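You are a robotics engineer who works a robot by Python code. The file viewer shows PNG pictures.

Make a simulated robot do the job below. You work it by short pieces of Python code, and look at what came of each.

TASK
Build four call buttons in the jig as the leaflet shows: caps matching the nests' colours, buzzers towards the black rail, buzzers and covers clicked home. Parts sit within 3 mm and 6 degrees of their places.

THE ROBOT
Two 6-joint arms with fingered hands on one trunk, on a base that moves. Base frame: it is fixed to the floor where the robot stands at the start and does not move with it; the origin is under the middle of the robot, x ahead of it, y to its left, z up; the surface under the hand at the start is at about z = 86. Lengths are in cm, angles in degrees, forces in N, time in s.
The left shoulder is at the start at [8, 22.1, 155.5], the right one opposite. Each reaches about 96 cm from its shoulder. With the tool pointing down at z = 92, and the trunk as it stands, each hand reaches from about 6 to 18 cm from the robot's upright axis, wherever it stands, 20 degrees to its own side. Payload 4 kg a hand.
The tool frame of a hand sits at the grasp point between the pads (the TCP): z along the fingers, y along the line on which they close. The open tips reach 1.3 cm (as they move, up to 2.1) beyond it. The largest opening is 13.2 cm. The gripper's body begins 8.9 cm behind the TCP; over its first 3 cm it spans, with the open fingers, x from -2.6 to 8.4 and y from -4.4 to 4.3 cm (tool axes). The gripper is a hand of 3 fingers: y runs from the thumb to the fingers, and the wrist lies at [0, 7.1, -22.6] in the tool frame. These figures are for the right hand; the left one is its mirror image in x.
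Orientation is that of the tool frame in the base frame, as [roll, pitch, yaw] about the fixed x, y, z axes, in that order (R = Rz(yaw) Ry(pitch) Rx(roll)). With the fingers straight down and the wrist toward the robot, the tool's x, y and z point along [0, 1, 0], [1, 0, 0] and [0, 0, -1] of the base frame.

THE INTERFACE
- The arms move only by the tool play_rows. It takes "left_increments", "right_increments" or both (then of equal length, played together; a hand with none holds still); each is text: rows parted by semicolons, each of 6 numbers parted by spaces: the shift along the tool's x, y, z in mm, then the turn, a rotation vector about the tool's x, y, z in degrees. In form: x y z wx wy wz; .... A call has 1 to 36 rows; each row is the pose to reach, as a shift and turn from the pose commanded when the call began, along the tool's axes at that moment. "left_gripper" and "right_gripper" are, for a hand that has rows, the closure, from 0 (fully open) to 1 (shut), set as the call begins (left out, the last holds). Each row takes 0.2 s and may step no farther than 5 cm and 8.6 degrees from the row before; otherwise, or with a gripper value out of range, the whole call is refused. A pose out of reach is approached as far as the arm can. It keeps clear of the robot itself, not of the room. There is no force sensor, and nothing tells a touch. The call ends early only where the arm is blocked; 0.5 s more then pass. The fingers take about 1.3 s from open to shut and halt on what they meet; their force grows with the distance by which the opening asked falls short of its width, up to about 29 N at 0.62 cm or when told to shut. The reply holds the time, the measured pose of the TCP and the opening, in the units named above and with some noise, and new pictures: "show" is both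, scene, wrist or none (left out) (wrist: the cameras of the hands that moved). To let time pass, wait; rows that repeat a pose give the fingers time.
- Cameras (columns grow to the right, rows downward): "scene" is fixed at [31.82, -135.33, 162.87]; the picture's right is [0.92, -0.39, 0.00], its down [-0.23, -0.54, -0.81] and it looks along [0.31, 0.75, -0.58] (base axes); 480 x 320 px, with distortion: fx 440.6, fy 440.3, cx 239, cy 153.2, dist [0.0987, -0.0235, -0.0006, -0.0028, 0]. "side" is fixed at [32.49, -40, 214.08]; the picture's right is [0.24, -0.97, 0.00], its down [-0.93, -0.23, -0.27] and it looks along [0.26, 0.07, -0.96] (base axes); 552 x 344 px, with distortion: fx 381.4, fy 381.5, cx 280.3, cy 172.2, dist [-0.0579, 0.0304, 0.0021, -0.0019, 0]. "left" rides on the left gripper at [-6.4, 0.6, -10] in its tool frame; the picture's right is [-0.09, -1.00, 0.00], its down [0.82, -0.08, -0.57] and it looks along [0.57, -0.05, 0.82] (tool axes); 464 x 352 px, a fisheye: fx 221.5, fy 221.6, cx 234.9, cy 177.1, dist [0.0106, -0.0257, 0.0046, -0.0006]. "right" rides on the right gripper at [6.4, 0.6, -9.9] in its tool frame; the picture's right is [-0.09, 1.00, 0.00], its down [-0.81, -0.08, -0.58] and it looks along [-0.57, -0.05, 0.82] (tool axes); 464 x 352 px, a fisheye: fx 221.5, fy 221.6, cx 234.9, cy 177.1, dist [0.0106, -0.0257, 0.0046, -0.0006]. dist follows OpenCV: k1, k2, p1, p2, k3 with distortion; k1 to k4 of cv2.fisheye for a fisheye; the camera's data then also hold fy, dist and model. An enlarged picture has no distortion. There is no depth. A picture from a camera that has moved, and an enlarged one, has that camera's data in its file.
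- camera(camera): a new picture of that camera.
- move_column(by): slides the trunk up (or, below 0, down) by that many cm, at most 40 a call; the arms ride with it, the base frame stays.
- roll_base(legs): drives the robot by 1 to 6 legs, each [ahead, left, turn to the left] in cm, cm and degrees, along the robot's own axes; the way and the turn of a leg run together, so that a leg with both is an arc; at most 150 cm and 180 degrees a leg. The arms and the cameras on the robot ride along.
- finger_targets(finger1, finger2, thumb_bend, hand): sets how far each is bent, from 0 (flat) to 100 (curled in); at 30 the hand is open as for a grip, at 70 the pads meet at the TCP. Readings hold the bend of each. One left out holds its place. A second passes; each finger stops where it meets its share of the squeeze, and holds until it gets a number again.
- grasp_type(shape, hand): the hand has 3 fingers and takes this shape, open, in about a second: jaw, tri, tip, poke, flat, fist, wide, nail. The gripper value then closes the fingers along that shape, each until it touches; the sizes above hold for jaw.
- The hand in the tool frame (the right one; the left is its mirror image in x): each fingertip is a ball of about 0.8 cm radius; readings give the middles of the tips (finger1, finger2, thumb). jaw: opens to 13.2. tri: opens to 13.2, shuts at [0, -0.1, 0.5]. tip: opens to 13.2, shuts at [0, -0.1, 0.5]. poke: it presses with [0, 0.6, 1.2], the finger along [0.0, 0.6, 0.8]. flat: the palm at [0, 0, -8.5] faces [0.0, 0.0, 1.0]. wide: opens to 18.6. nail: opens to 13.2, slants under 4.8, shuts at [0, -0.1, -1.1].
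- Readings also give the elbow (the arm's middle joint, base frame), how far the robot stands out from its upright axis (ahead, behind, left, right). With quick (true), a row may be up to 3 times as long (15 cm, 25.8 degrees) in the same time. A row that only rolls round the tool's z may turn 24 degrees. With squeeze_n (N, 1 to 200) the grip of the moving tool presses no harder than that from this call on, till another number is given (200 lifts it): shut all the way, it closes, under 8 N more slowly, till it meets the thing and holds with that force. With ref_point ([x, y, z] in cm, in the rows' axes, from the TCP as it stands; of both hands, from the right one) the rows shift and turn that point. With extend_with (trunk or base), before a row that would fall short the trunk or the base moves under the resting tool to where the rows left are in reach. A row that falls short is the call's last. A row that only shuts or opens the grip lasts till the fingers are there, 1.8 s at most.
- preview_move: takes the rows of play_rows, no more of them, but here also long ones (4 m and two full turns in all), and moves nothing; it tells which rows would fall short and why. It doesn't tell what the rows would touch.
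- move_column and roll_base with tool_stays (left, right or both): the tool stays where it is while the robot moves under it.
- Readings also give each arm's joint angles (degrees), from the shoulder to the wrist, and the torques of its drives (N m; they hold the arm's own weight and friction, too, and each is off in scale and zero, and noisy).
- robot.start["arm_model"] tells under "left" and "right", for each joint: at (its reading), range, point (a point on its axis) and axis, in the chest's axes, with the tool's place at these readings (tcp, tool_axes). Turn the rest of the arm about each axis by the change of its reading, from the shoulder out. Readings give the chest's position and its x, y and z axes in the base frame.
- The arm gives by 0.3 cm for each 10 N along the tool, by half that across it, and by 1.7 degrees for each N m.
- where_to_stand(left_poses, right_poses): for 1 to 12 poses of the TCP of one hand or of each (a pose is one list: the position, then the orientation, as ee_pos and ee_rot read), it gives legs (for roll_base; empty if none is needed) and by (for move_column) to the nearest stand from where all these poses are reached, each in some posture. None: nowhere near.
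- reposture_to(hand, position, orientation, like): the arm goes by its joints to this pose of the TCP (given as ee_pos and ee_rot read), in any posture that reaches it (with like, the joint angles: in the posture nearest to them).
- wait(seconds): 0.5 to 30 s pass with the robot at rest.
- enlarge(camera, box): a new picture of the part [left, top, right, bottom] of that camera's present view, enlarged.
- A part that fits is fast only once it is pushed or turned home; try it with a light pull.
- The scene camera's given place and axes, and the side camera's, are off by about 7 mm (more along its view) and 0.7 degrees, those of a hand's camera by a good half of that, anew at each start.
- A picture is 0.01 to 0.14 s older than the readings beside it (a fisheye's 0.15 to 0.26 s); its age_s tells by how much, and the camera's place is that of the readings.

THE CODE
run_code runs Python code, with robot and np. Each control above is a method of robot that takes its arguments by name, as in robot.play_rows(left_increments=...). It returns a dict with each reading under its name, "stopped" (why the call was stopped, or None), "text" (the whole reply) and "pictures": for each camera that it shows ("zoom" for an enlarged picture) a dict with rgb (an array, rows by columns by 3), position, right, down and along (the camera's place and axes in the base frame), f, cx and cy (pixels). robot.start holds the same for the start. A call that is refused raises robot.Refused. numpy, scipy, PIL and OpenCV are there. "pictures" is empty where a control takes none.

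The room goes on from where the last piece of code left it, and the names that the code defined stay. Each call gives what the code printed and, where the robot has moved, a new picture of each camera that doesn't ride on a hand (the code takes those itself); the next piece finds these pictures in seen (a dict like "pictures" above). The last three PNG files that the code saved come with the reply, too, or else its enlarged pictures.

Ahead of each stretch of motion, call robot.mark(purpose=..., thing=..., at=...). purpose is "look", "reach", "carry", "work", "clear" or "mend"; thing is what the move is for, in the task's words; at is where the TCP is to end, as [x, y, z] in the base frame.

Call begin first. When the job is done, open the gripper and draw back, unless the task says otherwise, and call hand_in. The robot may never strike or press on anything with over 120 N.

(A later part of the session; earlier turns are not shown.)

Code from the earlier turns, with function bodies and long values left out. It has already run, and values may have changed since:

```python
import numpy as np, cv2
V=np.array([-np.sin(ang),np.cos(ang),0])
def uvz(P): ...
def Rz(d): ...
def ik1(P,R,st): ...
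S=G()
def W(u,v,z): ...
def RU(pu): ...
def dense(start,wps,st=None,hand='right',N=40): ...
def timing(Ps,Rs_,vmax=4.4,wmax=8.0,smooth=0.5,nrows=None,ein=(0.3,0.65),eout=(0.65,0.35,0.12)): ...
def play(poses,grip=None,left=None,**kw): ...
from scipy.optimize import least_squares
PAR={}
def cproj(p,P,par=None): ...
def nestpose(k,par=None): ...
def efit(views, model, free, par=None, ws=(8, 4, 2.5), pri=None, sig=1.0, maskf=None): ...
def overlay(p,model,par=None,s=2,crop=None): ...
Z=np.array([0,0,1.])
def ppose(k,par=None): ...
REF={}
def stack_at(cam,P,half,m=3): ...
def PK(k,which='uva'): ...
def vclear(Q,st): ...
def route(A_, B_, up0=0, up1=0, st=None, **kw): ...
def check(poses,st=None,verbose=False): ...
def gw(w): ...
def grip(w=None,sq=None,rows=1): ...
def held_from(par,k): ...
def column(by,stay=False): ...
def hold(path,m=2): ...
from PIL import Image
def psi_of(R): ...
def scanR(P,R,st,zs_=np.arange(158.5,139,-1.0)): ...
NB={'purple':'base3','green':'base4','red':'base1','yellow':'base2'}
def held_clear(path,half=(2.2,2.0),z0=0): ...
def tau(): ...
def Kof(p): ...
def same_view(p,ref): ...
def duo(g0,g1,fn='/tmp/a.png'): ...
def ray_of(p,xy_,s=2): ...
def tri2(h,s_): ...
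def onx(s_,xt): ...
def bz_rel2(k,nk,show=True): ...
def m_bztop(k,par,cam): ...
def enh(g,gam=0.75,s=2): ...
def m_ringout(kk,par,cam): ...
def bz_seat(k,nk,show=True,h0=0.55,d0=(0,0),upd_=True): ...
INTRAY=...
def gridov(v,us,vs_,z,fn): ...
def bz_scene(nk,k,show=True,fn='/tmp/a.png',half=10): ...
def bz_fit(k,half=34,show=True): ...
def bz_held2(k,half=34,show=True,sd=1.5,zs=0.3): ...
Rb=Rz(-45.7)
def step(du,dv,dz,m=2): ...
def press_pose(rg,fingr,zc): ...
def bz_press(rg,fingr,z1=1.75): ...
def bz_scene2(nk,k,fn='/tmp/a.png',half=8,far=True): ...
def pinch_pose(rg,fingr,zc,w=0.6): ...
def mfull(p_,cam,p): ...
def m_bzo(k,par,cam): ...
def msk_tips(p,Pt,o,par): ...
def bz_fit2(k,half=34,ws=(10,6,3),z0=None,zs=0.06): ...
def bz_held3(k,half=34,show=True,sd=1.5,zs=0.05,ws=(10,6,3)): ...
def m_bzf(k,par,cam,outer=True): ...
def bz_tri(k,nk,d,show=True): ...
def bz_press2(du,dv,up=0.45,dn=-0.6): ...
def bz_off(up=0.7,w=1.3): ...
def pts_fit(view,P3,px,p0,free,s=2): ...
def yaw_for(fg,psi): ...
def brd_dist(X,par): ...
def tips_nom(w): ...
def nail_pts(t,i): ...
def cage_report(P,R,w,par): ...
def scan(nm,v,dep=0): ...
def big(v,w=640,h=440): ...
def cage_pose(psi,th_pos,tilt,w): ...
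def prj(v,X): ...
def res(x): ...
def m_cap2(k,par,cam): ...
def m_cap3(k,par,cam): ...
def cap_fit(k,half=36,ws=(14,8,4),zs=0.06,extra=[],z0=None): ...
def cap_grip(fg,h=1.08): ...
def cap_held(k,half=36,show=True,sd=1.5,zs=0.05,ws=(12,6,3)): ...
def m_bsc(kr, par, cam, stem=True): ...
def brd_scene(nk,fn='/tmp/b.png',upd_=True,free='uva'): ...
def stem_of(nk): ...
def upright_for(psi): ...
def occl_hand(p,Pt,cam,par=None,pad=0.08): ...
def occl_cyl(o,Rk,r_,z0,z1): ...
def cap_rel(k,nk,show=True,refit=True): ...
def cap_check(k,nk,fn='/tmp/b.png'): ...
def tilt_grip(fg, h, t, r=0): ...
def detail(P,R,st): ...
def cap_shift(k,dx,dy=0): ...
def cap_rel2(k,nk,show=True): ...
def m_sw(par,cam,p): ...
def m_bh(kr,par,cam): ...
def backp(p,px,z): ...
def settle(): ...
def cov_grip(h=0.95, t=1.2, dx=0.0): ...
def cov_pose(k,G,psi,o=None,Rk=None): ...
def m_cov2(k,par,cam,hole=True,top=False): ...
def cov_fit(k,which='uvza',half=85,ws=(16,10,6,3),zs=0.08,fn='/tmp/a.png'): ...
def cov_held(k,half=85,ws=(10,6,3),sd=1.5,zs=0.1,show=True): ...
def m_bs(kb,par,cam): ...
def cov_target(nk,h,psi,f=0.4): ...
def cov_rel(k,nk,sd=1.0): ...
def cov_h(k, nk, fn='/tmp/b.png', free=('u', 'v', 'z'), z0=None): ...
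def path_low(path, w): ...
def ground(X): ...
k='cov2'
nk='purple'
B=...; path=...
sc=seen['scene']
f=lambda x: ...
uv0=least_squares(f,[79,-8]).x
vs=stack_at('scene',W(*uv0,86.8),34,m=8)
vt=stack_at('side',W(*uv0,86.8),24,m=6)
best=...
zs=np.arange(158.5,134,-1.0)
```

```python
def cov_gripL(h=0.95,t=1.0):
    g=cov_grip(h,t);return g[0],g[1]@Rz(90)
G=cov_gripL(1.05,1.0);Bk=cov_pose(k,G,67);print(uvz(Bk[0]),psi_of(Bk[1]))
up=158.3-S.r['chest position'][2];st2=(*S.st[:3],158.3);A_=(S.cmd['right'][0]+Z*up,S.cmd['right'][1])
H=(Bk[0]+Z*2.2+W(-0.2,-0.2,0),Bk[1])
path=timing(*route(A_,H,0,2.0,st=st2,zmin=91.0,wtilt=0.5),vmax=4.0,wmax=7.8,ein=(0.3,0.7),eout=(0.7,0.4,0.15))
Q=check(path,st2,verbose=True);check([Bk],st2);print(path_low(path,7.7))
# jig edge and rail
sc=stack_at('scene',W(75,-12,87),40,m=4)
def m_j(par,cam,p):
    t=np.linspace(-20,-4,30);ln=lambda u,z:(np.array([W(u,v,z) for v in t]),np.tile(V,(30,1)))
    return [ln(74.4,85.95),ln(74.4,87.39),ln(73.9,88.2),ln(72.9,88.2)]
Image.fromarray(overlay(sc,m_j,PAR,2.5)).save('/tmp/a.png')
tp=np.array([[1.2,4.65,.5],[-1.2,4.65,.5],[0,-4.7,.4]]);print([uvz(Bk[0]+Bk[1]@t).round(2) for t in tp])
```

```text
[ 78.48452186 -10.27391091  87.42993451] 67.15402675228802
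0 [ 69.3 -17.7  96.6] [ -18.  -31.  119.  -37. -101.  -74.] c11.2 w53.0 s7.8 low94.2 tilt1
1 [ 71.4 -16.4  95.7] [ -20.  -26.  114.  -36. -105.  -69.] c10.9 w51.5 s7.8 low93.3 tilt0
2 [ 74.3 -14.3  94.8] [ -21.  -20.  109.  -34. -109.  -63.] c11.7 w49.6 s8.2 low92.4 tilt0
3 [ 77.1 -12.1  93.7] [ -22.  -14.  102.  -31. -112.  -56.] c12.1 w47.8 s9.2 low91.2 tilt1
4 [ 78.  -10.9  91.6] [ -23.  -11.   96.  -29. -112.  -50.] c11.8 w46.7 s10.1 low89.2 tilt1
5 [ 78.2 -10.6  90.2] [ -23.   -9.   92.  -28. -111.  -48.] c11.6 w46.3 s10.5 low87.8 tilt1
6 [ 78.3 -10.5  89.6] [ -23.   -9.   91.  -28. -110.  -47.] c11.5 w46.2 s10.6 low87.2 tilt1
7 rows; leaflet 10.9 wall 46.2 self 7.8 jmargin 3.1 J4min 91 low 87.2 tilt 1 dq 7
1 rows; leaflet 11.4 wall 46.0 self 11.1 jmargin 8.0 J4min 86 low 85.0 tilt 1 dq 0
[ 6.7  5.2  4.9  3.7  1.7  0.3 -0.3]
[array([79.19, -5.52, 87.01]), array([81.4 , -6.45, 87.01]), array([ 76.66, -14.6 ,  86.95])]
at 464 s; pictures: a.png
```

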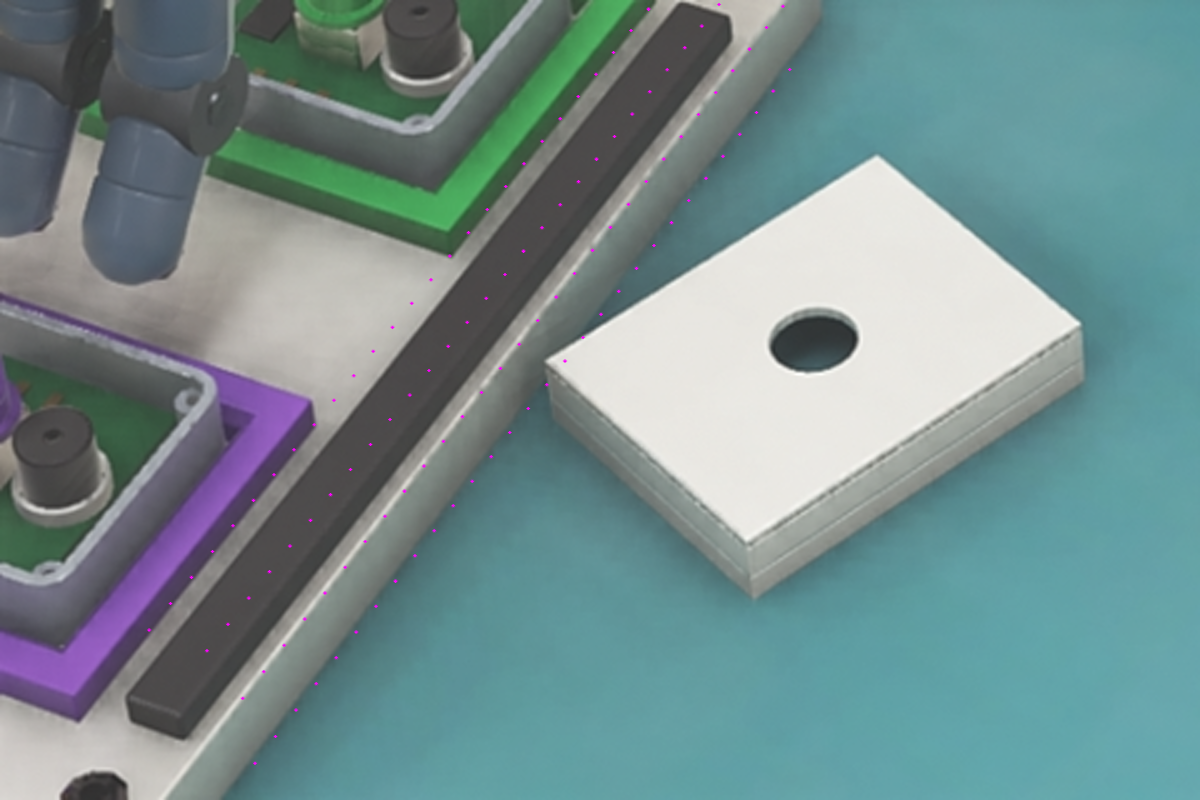

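```python
robot.mark(purpose='mend',thing='cover',at=[float(x) for x in Bk[0]])
column(up);S.st=(*S.st[:3],S.r['chest position'][2])
H=(Bk[0]+Z*2.2+W(0.1,-0.3,0),Bk[1])
path=timing(*route(S.cmd['right'],H,0,2.0,zmin=91.0,wtilt=0.5),vmax=4.0,wmax=7.8,ein=(0.3,0.7),eout=(0.7,0.4,0.15))
play(hold(path,3),grip=gw(7.7),squeeze_n=8)
a=cov_fit(k,zs=0.15);print(S.r['right_fingertips'],tau())
```

```text
t 465.3 stop None uvz [ 68.77 -17.98  96.91] err [ 0.43 -0.12 -0.08] [-0.2 -0.  -0.1] w 4.2 chest 158.2 q [-17.8, -31.9, 0.0, 120.4, -36.7, -100.0, -75.0]
t 467.3 stop None uvz [ 79.07 -10.42  89.62] err [ 0.45 -0.24 -0.01] [-0.3  0.1  0.1] w 7.64 chest 158.3 q [-23.6, -7.9, 0.0, 90.3, -27.7, -110.4, -46.8]
[ 78.048 -10.563  86.084] a 67.11 [(93, 0.22)] tips [[4.74, 0.73, 3.1], [4.82, -1.73, 3.13], [-4.49, -0.54, 3.09]] in tool [ 0.52 -0.25  3.54] want [ 0.   -0.02  1.48]
[[1.22, 4.54, 0.51], [-1.24, 4.61, 0.5], [-0.02, -4.7, 0.38]] [-0.   5.  -0.5  6.8 -0.4 -0.2  0.1]
at 467 s; pictures: scene, side, a.png
```

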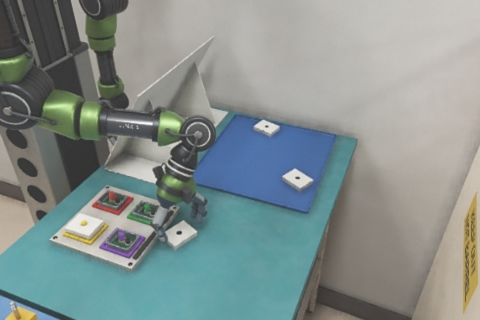

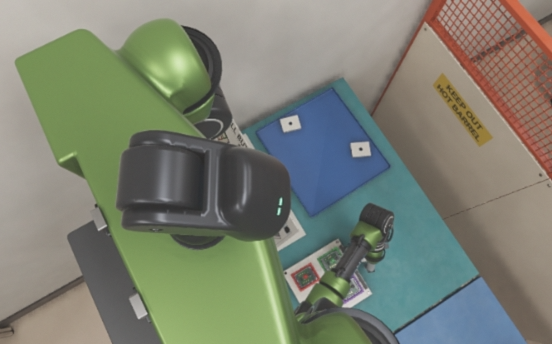

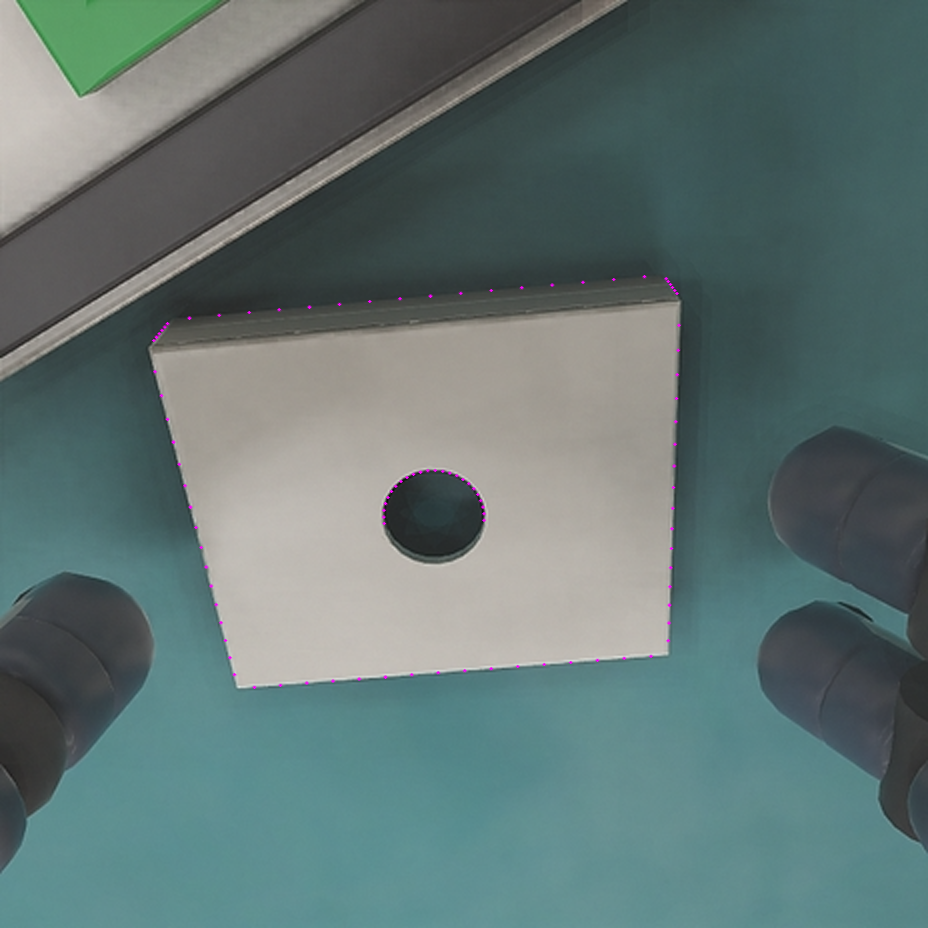

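```python
P,R=S.cmd['right'];P1=P+W(-0.1,-0.12,-2.02)
play([(P+W(-0.06,-0.08,-0.5),R),(P+W(-0.1,-0.12,-1.4),R),(P1,R)]);print(tau())
grip(w=5.9,sq=4,rows=1);print(tau())
play([(P1+W(f*3.0,0,0.03),R) for f in (0.12,0.4,0.72,0.93,1.0)]+[(P1+W(3.0,0,0.03),R)]);print(tau())
PAR[k+'_u']+=3.0;PAR[k+'_z']=86.0
a=cov_fit(k,zs=0.15);print(S.r['right_fingertips'])
vs=stack_at('scene',ppose(k)[0]+Z*1.2,34,m=6);Image.fromarray(vs['rgb']).resize((1200,800),Image.LANCZOS).save('/tmp/b.png')
```

```text
t 468.6 stop None uvz [ 78.87 -10.5   87.63] err [ 0.41 -0.14  0.02] [-0.2  0.   0.2] w 7.64 chest 158.3 q [-23.4, -7.4, 0.0, 86.3, -27.3, -107.1, -45.3]
[ 0.1  5.2 -0.2  6.2 -0.4 -0.4  0.1]
t 469.9 stop None uvz [ 78.85 -10.51  87.63] err [ 0.39 -0.13  0.02] [-0.2  0.   0.2] w 6.15 chest 158.3 q [-23.4, -7.4, 0.0, 86.3, -27.3, -107.1, -45.3]
tips [[1.15, 3.95, 0.52], [-1.22, 3.94, 0.48], [-0.03, -3.96, 0.42]]
[ 0.2  5.7 -0.6  6.2 -0.4 -0.4  0. ]
t 471.3 stop None uvz [ 81.83 -10.53  87.53] err [ 0.35 -0.13 -0.11] [-0.1  0.1  0.2] w 6.14 chest 158.3 q [-21.5, -3.3, 0.0, 82.2, -28.1, -106.2, -47.1]
[ 0.5  7.4 -0.4  6.  -0.4 -0.2  0.1]
[ 81.097 -10.528  86.139] a 67.62 [(79, 0.24)] tips [[3.9, 0.79, 0.99], [3.93, -1.66, 1.09], [-3.95, -0.38, 1.04]] in tool [ 0.43 -0.02  1.5 ] want [ 0.   -0.02  1.48]
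[[1.23, 3.89, 0.57], [-1.22, 3.94, 0.48], [0.02, -3.95, 0.4]]
at 471 s; pictures: scene, side, a.png, b.png
```

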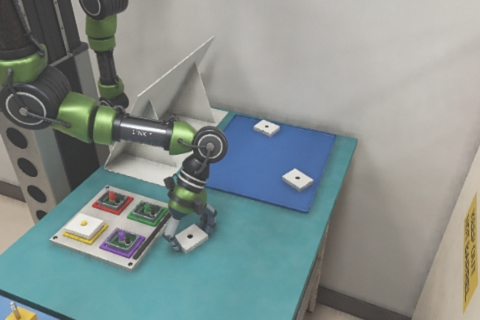

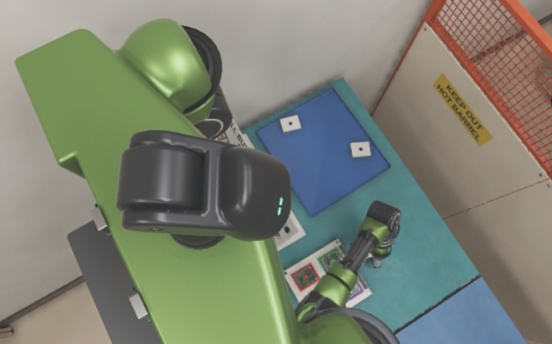

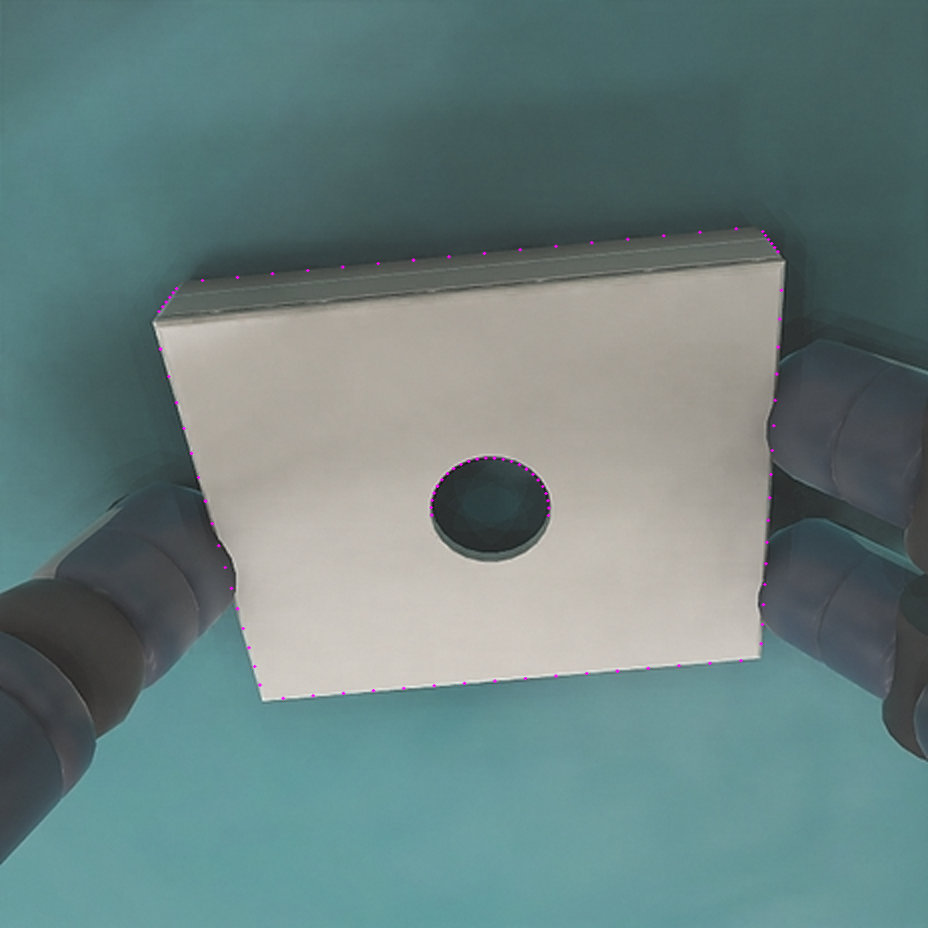

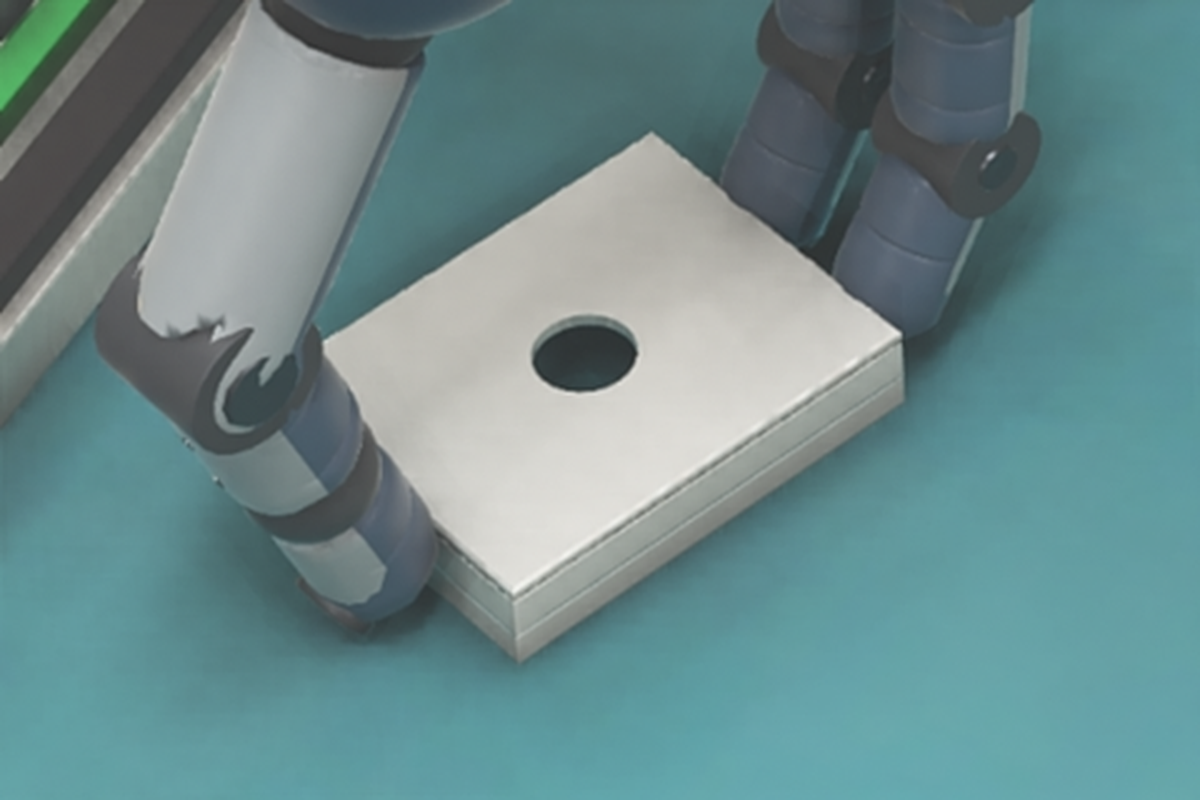

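```python
PAR[k+'_z']=86.1;G=cov_grip(0.98,1.2);Bk=cov_pose(k,G,157);cur=S.cmd['right']
A1=(cur[0]+Z*2.0,cur[1]);B1=(Bk[0]+Z*2.1,Bk[1]);B2=(Bk[0]+Z*0.25,Bk[1])
d_=dense(cur,[A1,B1,B2],N=24);path=timing(*d_,vmax=1.2,wmax=8.2,ein=(0.4,0.8),eout=(0.7,0.35),smooth=0.35)
check(path,verbose=True);print([round(psi_of(R)) for P,R in path])
```

```text
0 [ 81.5 -10.7  88.1] [ -21.   -4.   84.  -28. -107.  -48.] c11.7 w46.4 s12.4 low85.7 tilt1
1 [ 81.5 -10.7  89. ] [ -21.   -4.   86.  -29. -108.  -49.] c11.7 w46.4 s12.3 low86.6 tilt1
2 [ 81.5 -10.7  89.6] [ -22.   -6.   88.  -31. -107.  -54.] c11.7 w46.2 s11.8 low87.2 tilt1
3 [ 81.4 -10.7  89.6] [ -23.   -7.   89.  -33. -103.  -60.] c11.8 w46.0 s11.4 low87.2 tilt1
4 [ 81.4 -10.7  89.6] [-24.  -8.  90. -35. -99. -66.] c11.5 w45.9 s11.0 low87.2 tilt1
5 [ 81.4 -10.6  89.6] [-24.  -9.  92. -37. -95. -72.] c11.3 w45.9 s10.6 low87.2 tilt1
6 [ 81.3 -10.6  89.6] [-25. -11.  93. -38. -90. -77.] c11.2 w46.1 s10.2 low87.2 tilt1
7 [ 81.3 -10.6  89.6] [-25. -12.  94. -39. -85. -83.] c11.0 w46.4 s9.8 low87.2 tilt1
8 [ 81.3 -10.6  89.6] [-25. -13.  95. -39. -80. -89.] c10.7 w46.8 s9.5 low87.2 tilt1
9 [ 81.2 -10.6  89.6] [-25. -15.  96. -39. -75. -95.] c10.6 w47.3 s9.2 low87.2 tilt1
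10 [ 81.2 -10.6  89.6] [ -24.  -16.   97.  -38.  -70. -102.] c10.6 w47.9 s9.0 low87.2 tilt1
11 [ 81.2 -10.6  89.6] [ -23.  -17.   98.  -37.  -64. -109.] c10.7 w48.6 s8.7 low87.2 tilt1
12 [ 81.1 -10.5  89.6] [ -22.  -18.   99.  -34.  -59. -117.] c10.8 w49.3 s8.4 low87.2 tilt1
13 [ 81.1 -10.5  89. ] [ -21.  -19.   99.  -32.  -54. -123.] c11.0 w49.9 s8.2 low86.6 tilt1
14 [ 81.1 -10.5  88.2] [ -21.  -19.   97.  -33.  -53. -122.] c11.0 w49.9 s8.3 low85.8 tilt1
15 [ 81.1 -10.5  87.8] [ -21.  -18.   96.  -33.  -52. -122.] c11.1 w49.9 s8.3 low85.4 tilt1
16 rows; leaflet 10.6 wall 45.9 self 8.2 jmargin 6.7 J4min 84 low 85.4 tilt 1 dq 8
[67, 67, 73, 81, 89, 97, 105, 112, 120, 128, 136, 144, 152, 158, 158, 158]
at 471 s; pictures: none, as the robot has not moved
```

```python
robot.mark(purpose='mend',thing='cover',at=[float(x) for x in Bk[0]])
grip(w=7.1,rows=1)
play(hold(path,3))
a=cov_fit(k,zs=0.15);print(S.r['right_fingertips'],tau())
```

```text
t 472.2 stop None uvz [ 81.81 -10.53  87.5 ] err [ 0.34 -0.12 -0.14] [-0.3  0.1  0.2] w 6.99 chest 158.29 q [-21.5, -3.3, 0.0, 82.1, -28.1, -106.2, -47.0]
tips [[1.17, 4.31, 0.58], [-1.16, 4.35, 0.51], [0.02, -4.39, 0.35]]
t 476.1 stop None uvz [ 81.41 -10.16  87.57] err [ 0.47  0.04 -0.19] [ 0.2  0.1 -0. ] w 7.04 chest 158.3 q [-21.8, -17.6, 0.0, 95.5, -33.0, -53.1, -121.5]
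[ 81.136 -10.649  86.061] a 67.23 [(90, 0.35)] tips [[-1.09, 4.39, 1.23], [1.23, 4.44, 1.3], [0.1, -4.31, 1.24]] in tool [ 0.1  -0.12  1.7 ] want [ 0.   -0.02  1.41]
[[1.17, 4.31, 0.58], [-1.16, 4.35, 0.51], [0.02, -4.39, 0.35]] [ 0.2  3.2 -0.3  7.1 -0.5  0.2  0.1]
at 476 s; pictures: scene, side, a.png
```

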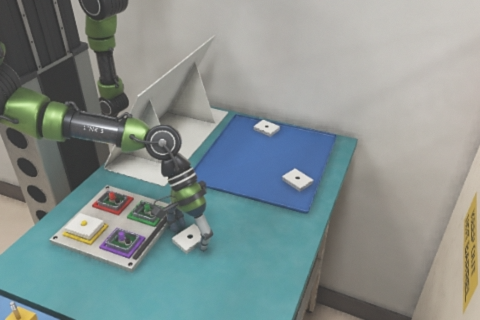

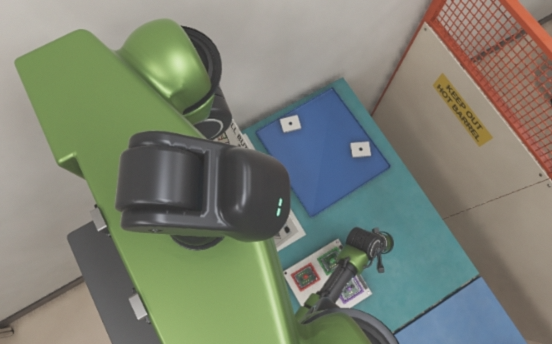

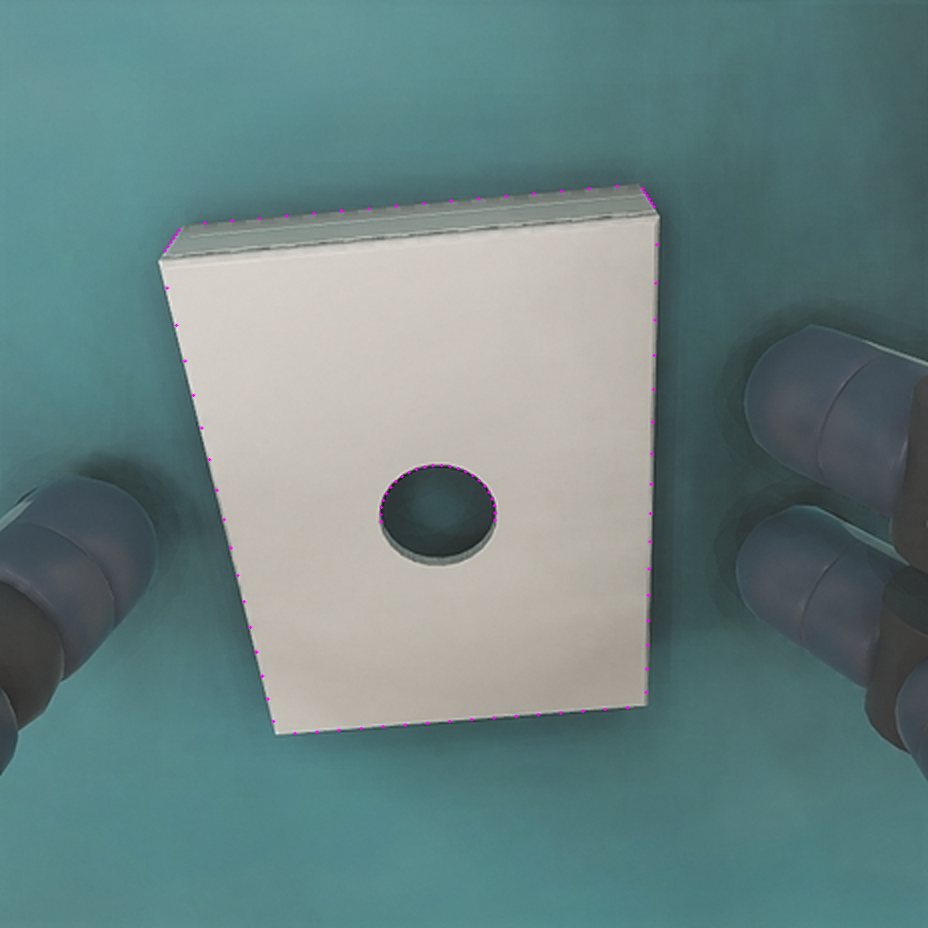

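```python
P,R=S.cmd['right']
play(hold([(P+W(0,-0.05,-0.2),R),(P+W(0,-0.08,-0.38),R)],3),grip=gw(5.7),squeeze_n=8)
a=cov_fit(k,zs=0.15);print(S.r['right_fingertips'],tau())
vs=stack_at('scene',ppose(k)[0]+Z*0.9,26,m=6);Image.fromarray(vs['rgb']).resize((1200,800),Image.LANCZOS).save('/tmp/b.png')
```

```text
t 477.5 stop None uvz [ 81.47 -10.27  87.48] err [ 0.5  -0.02  0.1 ] [-0.4 -0.1 -0. ] w 5.59 chest 158.2 q [-21.6, -17.6, 0.0, 94.9, -33.6, -52.3, -120.9]
[ 81.048 -10.558  85.968] a 67.51 [(91, 0.31)] tips [[-1.22, 3.51, 1.05], [1.16, 3.52, 0.97], [-0.14, -3.73, 0.95]] in tool [-0.02  0.05  1.41] want [ 0.   -0.02  1.41]
[[1.19, 3.58, 0.42], [-1.19, 3.59, 0.5], [0.12, -3.66, 0.4]] [-0.1  1.8 -0.4  5.9 -0.3  0.2  0.1]
at 478 s; pictures: scene, side, a.png, b.png
```

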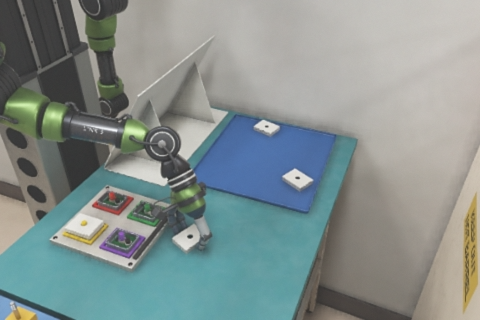

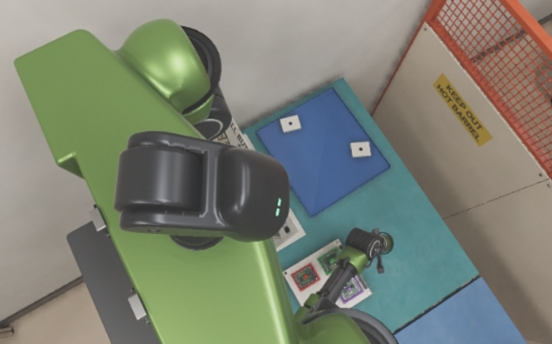

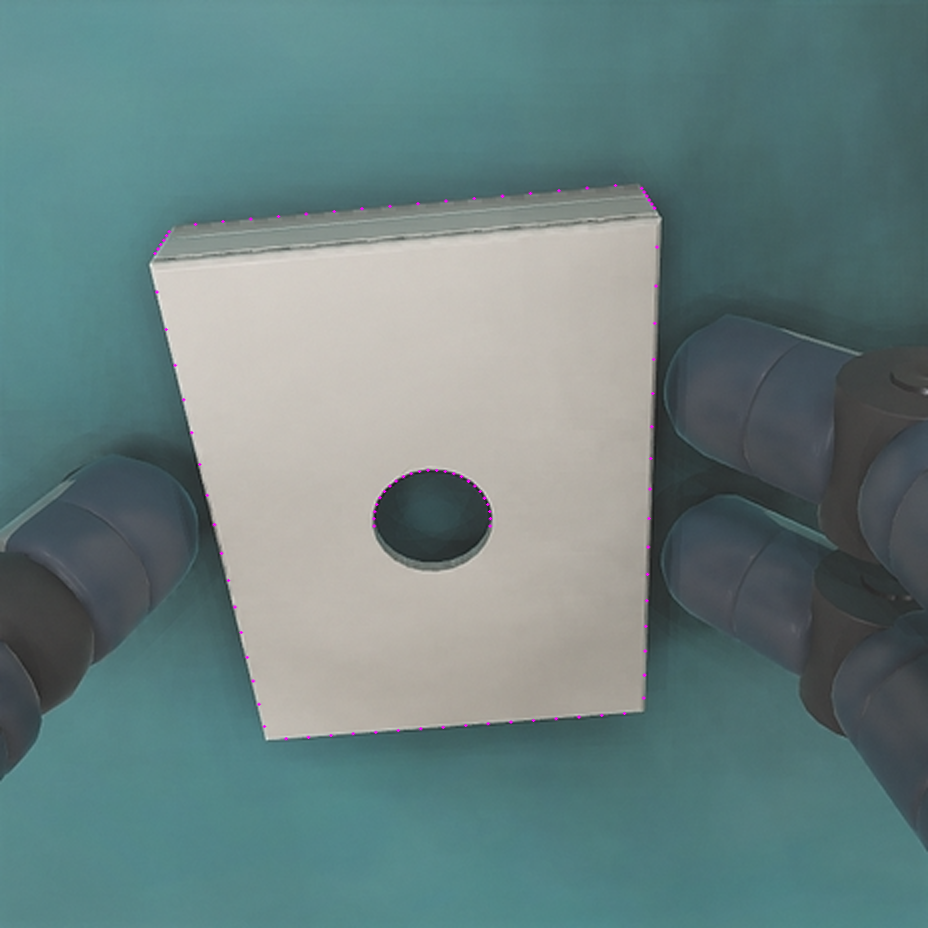

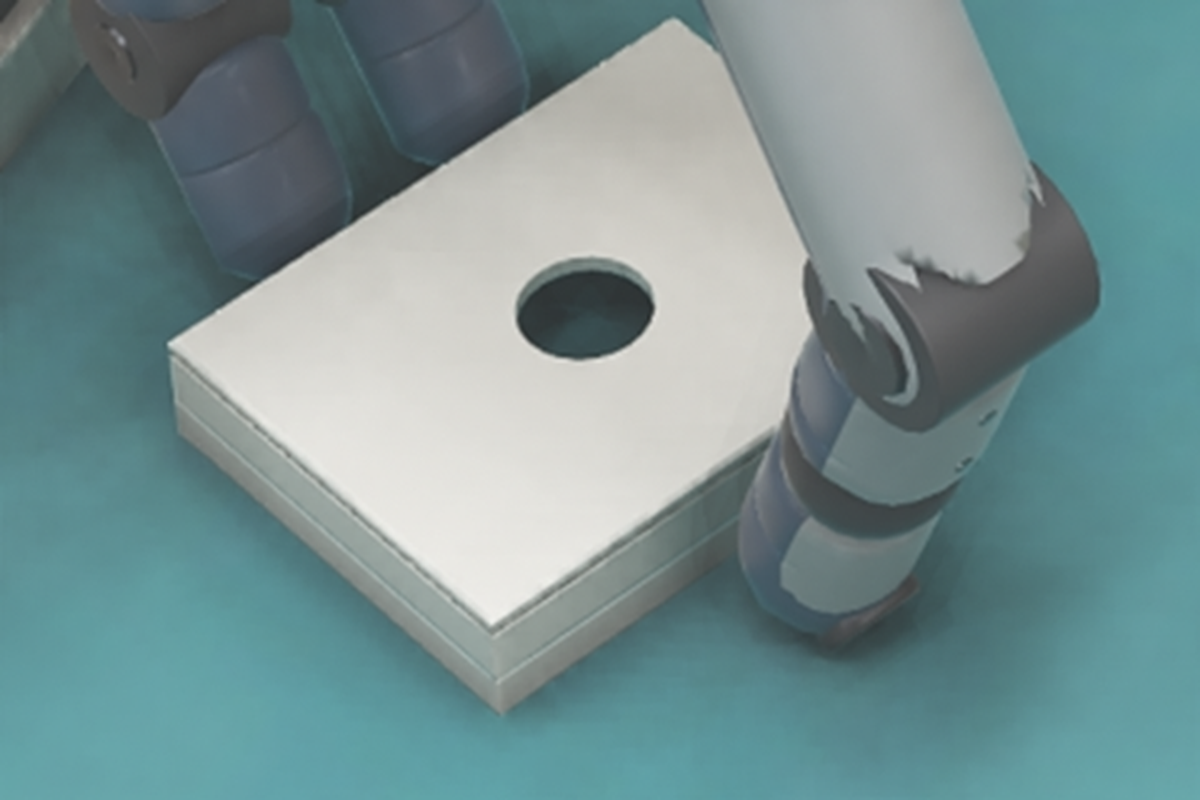

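```python
S.held=held_from(PAR,k)
grip(w=4.2,sq=3,rows=2);cov_held(k,ws=(16,10,6,3));print(tau())
B=cov_target(nk,2.4,90);B=(B[0]+W(-0.16,-0.14,0),B[1])
path=timing(*route(S.cmd['right'],B,4.6,2.0,zmin=90.8,wtilt=0.8),vmax=3.0,wmax=7.8,ein=(0.2,0.45,0.8),eout=(0.7,0.45,0.25,0.1))
Q=check(path,verbose=True);print(held_clear(path,(3.26,2.56)))
print([ (Rb.T@(P+R@S.held[0]-ppose(NB[nk])[0])).round(2).tolist() for P,R in path[-7:]])
```

```text
t 478.5 stop None uvz [ 81.53 -10.28  87.45] err [ 0.53 -0.07  0.07] [-0.4 -0.1 -0. ] w 4.91 chest 158.19 q [-21.6, -17.6, 0.0, 94.9, -33.7, -52.2, -120.9]
tips [[1.17, 3.16, 0.43], [-1.19, 3.17, 0.55], [0.05, -3.29, 0.43]]
[(88, 0.32)] held [-0.002 -0.058  1.405] change [ 0.022 -0.11  -0.008] [0.12 0.08 0.23] tips [[-1.19, 3.19, 1.03], [1.17, 3.22, 0.92], [-0.04, -3.25, 0.92]] rx,ry -0.1 0.1
[ 0.5  2.1 -0.4  5.6  0.  -0.1 -0. ]
0 [ 81.1 -10.6  87.9] [ -21.  -18.   96.  -33.  -52. -122.] c11.1 w50.0 s8.2 low85.5 tilt1
1 [ 81.1 -10.6  89.2] [ -21.  -19.   99.  -32.  -54. -124.] c11.0 w50.0 s8.2 low86.8 tilt1
2 [ 81.  -10.8  91.5] [ -21.  -20.  104.  -31.  -58. -125.] c10.9 w50.0 s8.1 low89.1 tilt1
3 [ 79.9 -11.6  93.6] [ -21.  -22.  109.  -33.  -64. -120.] c10.7 w50.2 s8.0 low91.2 tilt0
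4 [ 78.6 -12.5  94.2] [ -22.  -24.  111.  -36.  -68. -113.] c10.4 w50.4 s8.1 low91.8 tilt0
5 [ 77.2 -13.4  94. ] [ -22.  -25.  111.  -37.  -72. -107.] c10.0 w50.7 s8.2 low91.6 tilt0
6 [ 75.7 -14.4  93.6] [ -22.  -26.  111.  -39.  -76. -100.] c9.7 w51.0 s8.2 low91.2 tilt0
7 [ 74.3 -15.2  93.3] [-22. -27. 111. -39. -80. -94.] c9.5 w51.3 s8.3 low90.9 tilt0
8 [ 72.9 -16.1  93.2] [-21. -28. 112. -40. -84. -88.] c9.5 w51.7 s8.3 low90.8 tilt0
9 [ 71.5 -16.8  93.4] [-20. -29. 113. -39. -88. -83.] c9.6 w52.2 s8.3 low90.9 tilt0
10 [ 70.1 -17.5  93.4] [-20. -30. 113. -38. -91. -77.] c9.8 w52.7 s8.2 low91.0 tilt0
11 [ 69.1 -17.9  93.2] [-19. -31. 113. -38. -93. -73.] c9.9 w53.1 s8.1 low90.7 tilt0
12 [ 68.6 -18.1  92.2] [-18. -31. 112. -37. -93. -71.] c9.9 w53.3 s8.0 low89.8 tilt1
13 [ 68.4 -18.2  91.5] [-18. -31. 110. -37. -92. -70.] c9.9 w53.4 s8.0 low89.1 tilt1
14 [ 68.4 -18.2  91.2] [-18. -31. 110. -37. -92. -69.] c9.9 w53.4 s7.9 low88.8 tilt1
15 rows; leaflet 9.5 wall 50.0 self 7.9 jmargin 21.8 J4min 96 low 85.5 tilt 1 dq 7
[ 0.   1.3  1.8  3.9  4.5  4.3  3.9  3.   2.9  1.5  1.5  1.2  0.3 -0.4
 -0.7]
[[4.28, 2.01, 4.44], [2.89, 1.27, 4.56], [1.49, 0.61, 4.64], [0.48, 0.18, 4.35], [-0.06, -0.04, 3.38], [-0.18, -0.08, 2.68], [-0.21, -0.1, 2.4]]
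at 479 s; pictures: scene, side, a.png
```

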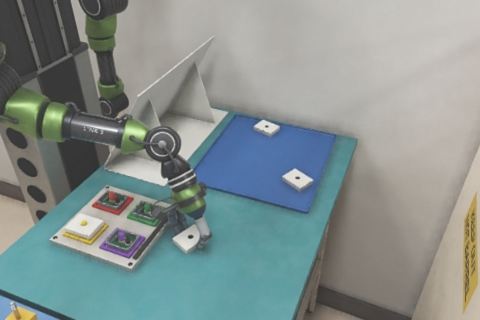

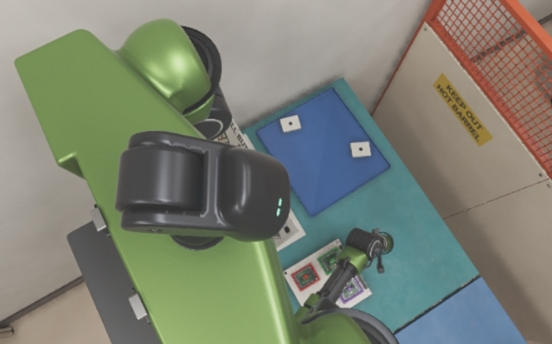

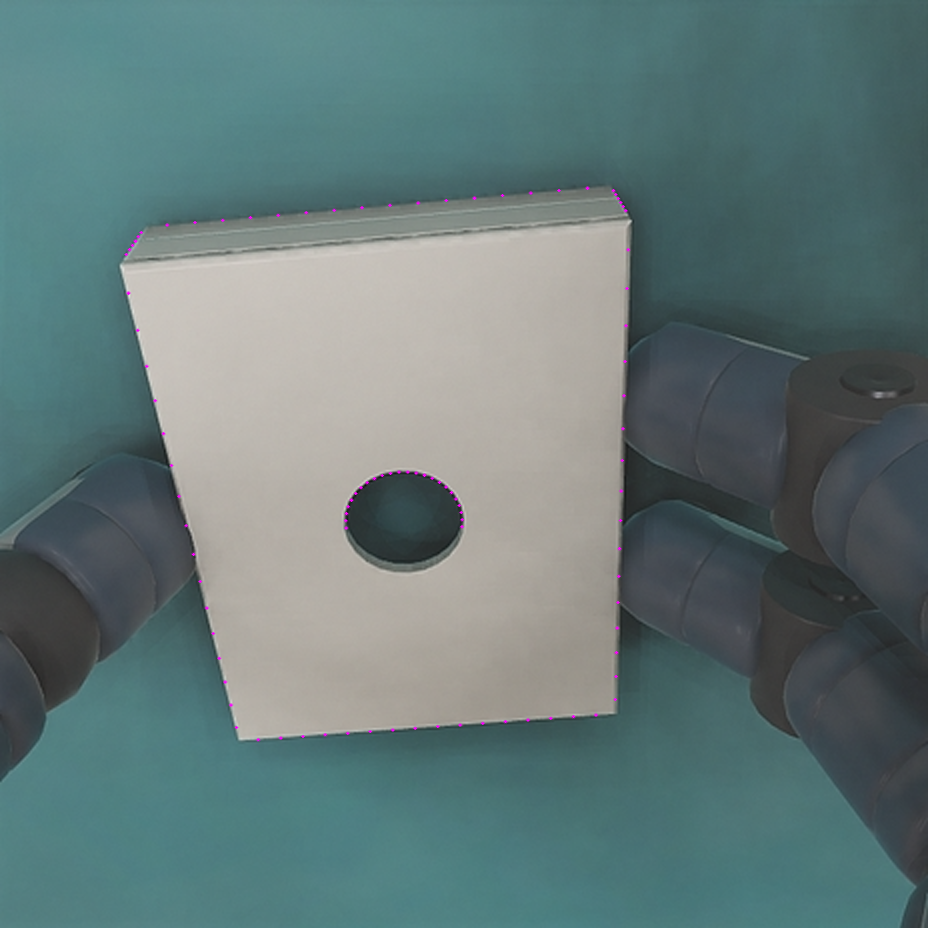

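```python
path=timing(*route(S.cmd['right'],B,3.9,2.0,zmin=90.8,wtilt=0.8),vmax=3.0,wmax=7.8,ein=(0.2,0.45,0.8),eout=(0.7,0.45,0.25,0.1))
Q=check(path);print(held_clear(path,(3.26,2.56)),path_low(path,4.8))
robot.mark(purpose='carry',thing='cover',at=[float(x) for x in B[0]-Z*1.4])
play(hold(path,4))
if S.r['right_width']>4.6: d,rv=cov_rel(k,nk)
```

```text
15 rows; leaflet 9.5 wall 50.0 self 7.9 jmargin 21.7 J4min 96 low 85.5 tilt 1 dq 7
[ 0.  -0.5  1.7  3.7  4.3  4.2  3.8  3.   2.9  1.5  1.6  1.2  0.3 -0.4
 -0.7] [-1.8 -0.5  1.6  3.7  4.3  4.1  3.7  3.4  3.4  3.5  3.   2.7  1.7  1.
  0.8]
t 482.4 stop None uvz [ 68.73 -17.98  91.28] err [ 0.36 -0.09  0.08] [-0.2  0.1  0.2] w 4.86 chest 158.2 q [-19.3, -30.2, 0.0, 109.6, -36.8, -93.3, -68.6]
jig shift {'ju': -0.17, 'jv': -0.138, 'jz': -0.066} [(97, 0.2)]
hand only [-0.049  0.051  2.446] [(80, 0.14)]
scene (z kept) [ 0.043 -0.     2.446] [(51, 0.58)]
[(75, 0.52), (52, 0.64)] COVER-BASE [-0.023  0.051  2.39 ] rot [-0.31  0.66  0.1 ] cap-base [-0.123  0.106] tau [ 0.5 -1.2 -0.4  6.6 -0.6 -0.2 -0. ]
held [-0.014 -0.043  1.482] change [-0.012  0.015  0.076] [0.08 0.82 0.01] tips [[-1.22, 3.18, 1.09], [1.14, 3.27, 0.96], [-0.07, -3.27, 0.99]]
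at 482 s; pictures: scene, side, a.png, b.png
```

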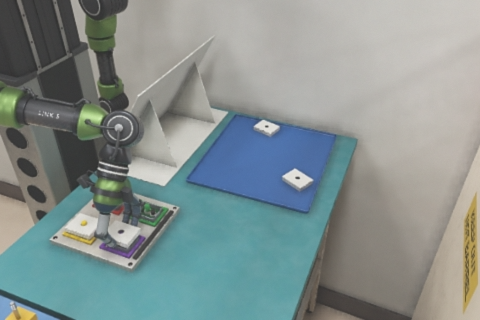

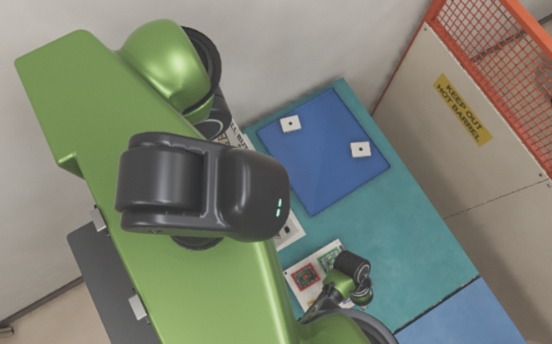

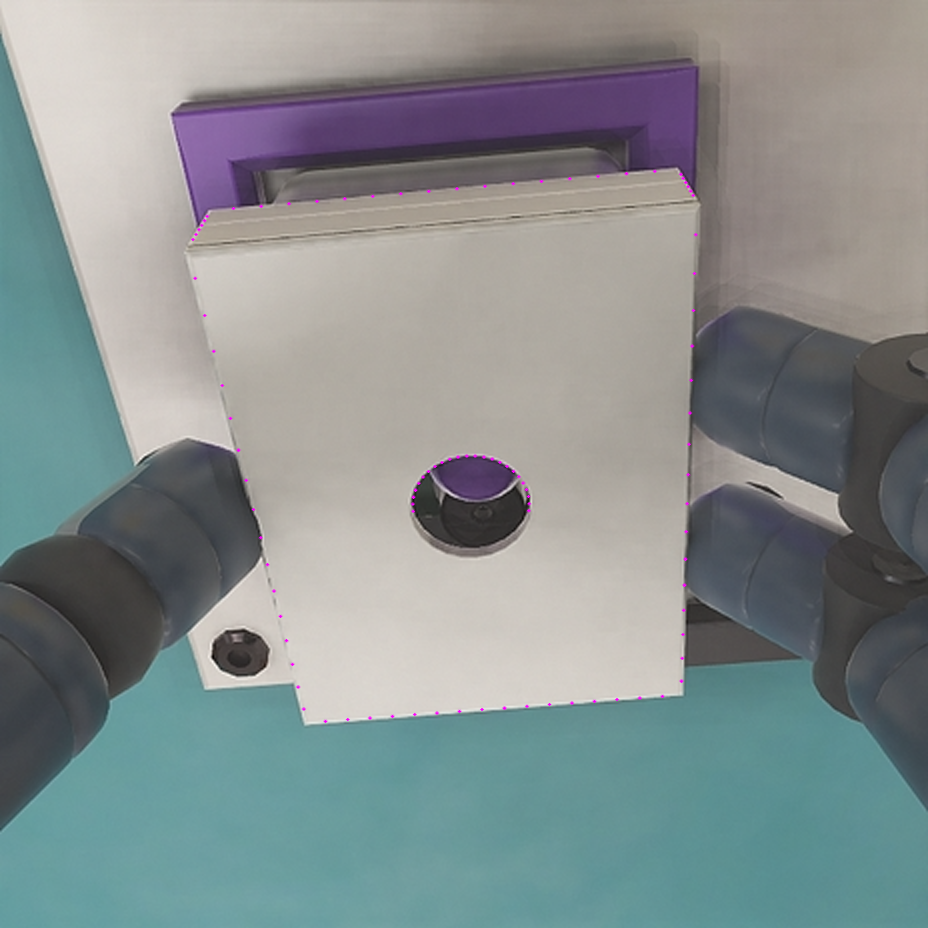

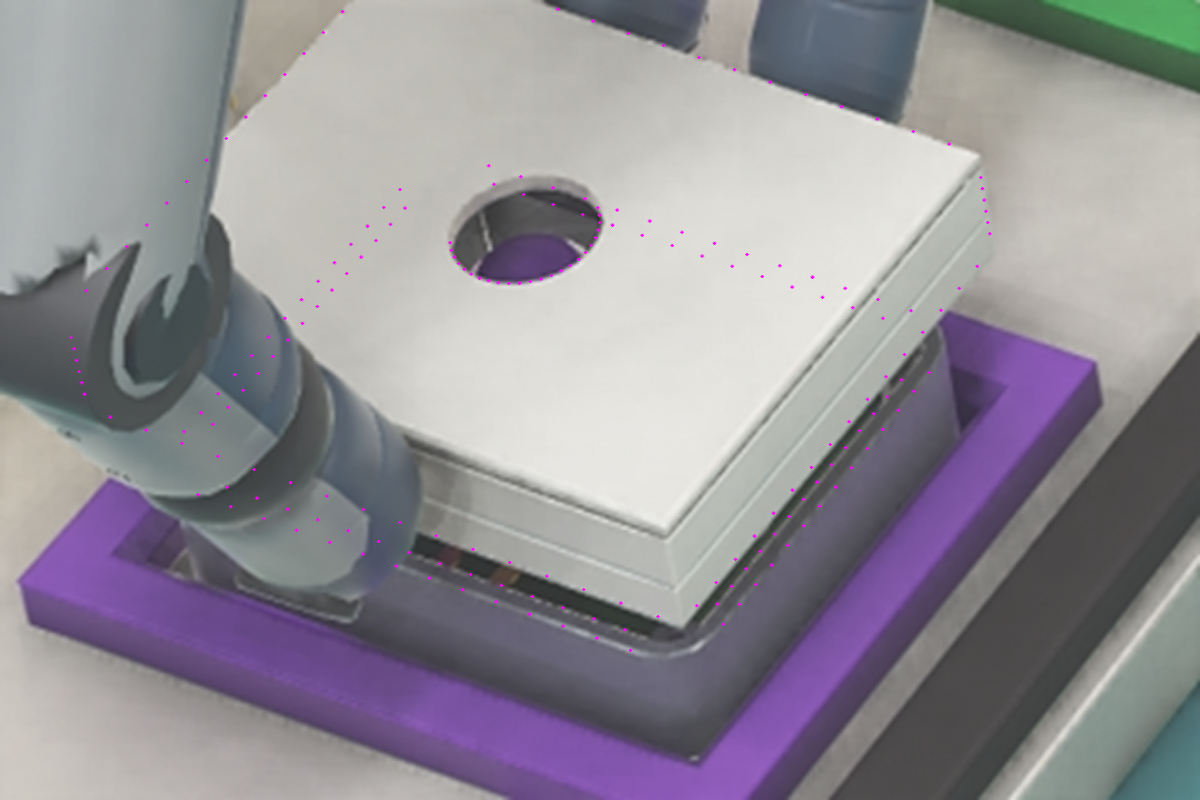

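```python
P,R=S.cmd['right']
play(hold([(P+W(-0.02,-0.01,-z),R) for z in (0.3,0.7,1.05,1.35,1.55)],3))
d,rv=cov_rel(k,nk,sd=2)
```

```text
t 484.1 stop None uvz [ 68.6  -17.97  89.52] err [ 0.3   0.   -0.13] [-0.2  0.1  0.2] w 4.84 chest 158.2 q [-19.5, -29.5, 0.0, 106.6, -36.8, -91.5, -67.1]
jig shift {'ju': -0.168, 'jv': -0.18, 'jz': -0.101} [(97, 0.41)]
hand only [-0.052  0.065  1.134] [(80, 0.18)]
scene (z kept) [0.03  0.038 1.134] [(58, 0.44)]
[(76, 0.42), (58, 0.31)] COVER-BASE [-0.028  0.072  1.085] rot [ 0.53  0.01 -0.11] cap-base [-0.123  0.106] tau [ 0.1 -1.3 -0.5  5.5 -0.1 -0.   0. ]
held [-0.035 -0.05   1.272] change [-0.021 -0.007 -0.21 ] [-0.91 -0.77  0.21] tips [[-1.24, 3.2, 0.85], [1.12, 3.3, 0.68], [-0.06, -3.24, 0.83]]
at 484 s; pictures: scene, side, a.png, b.png
```

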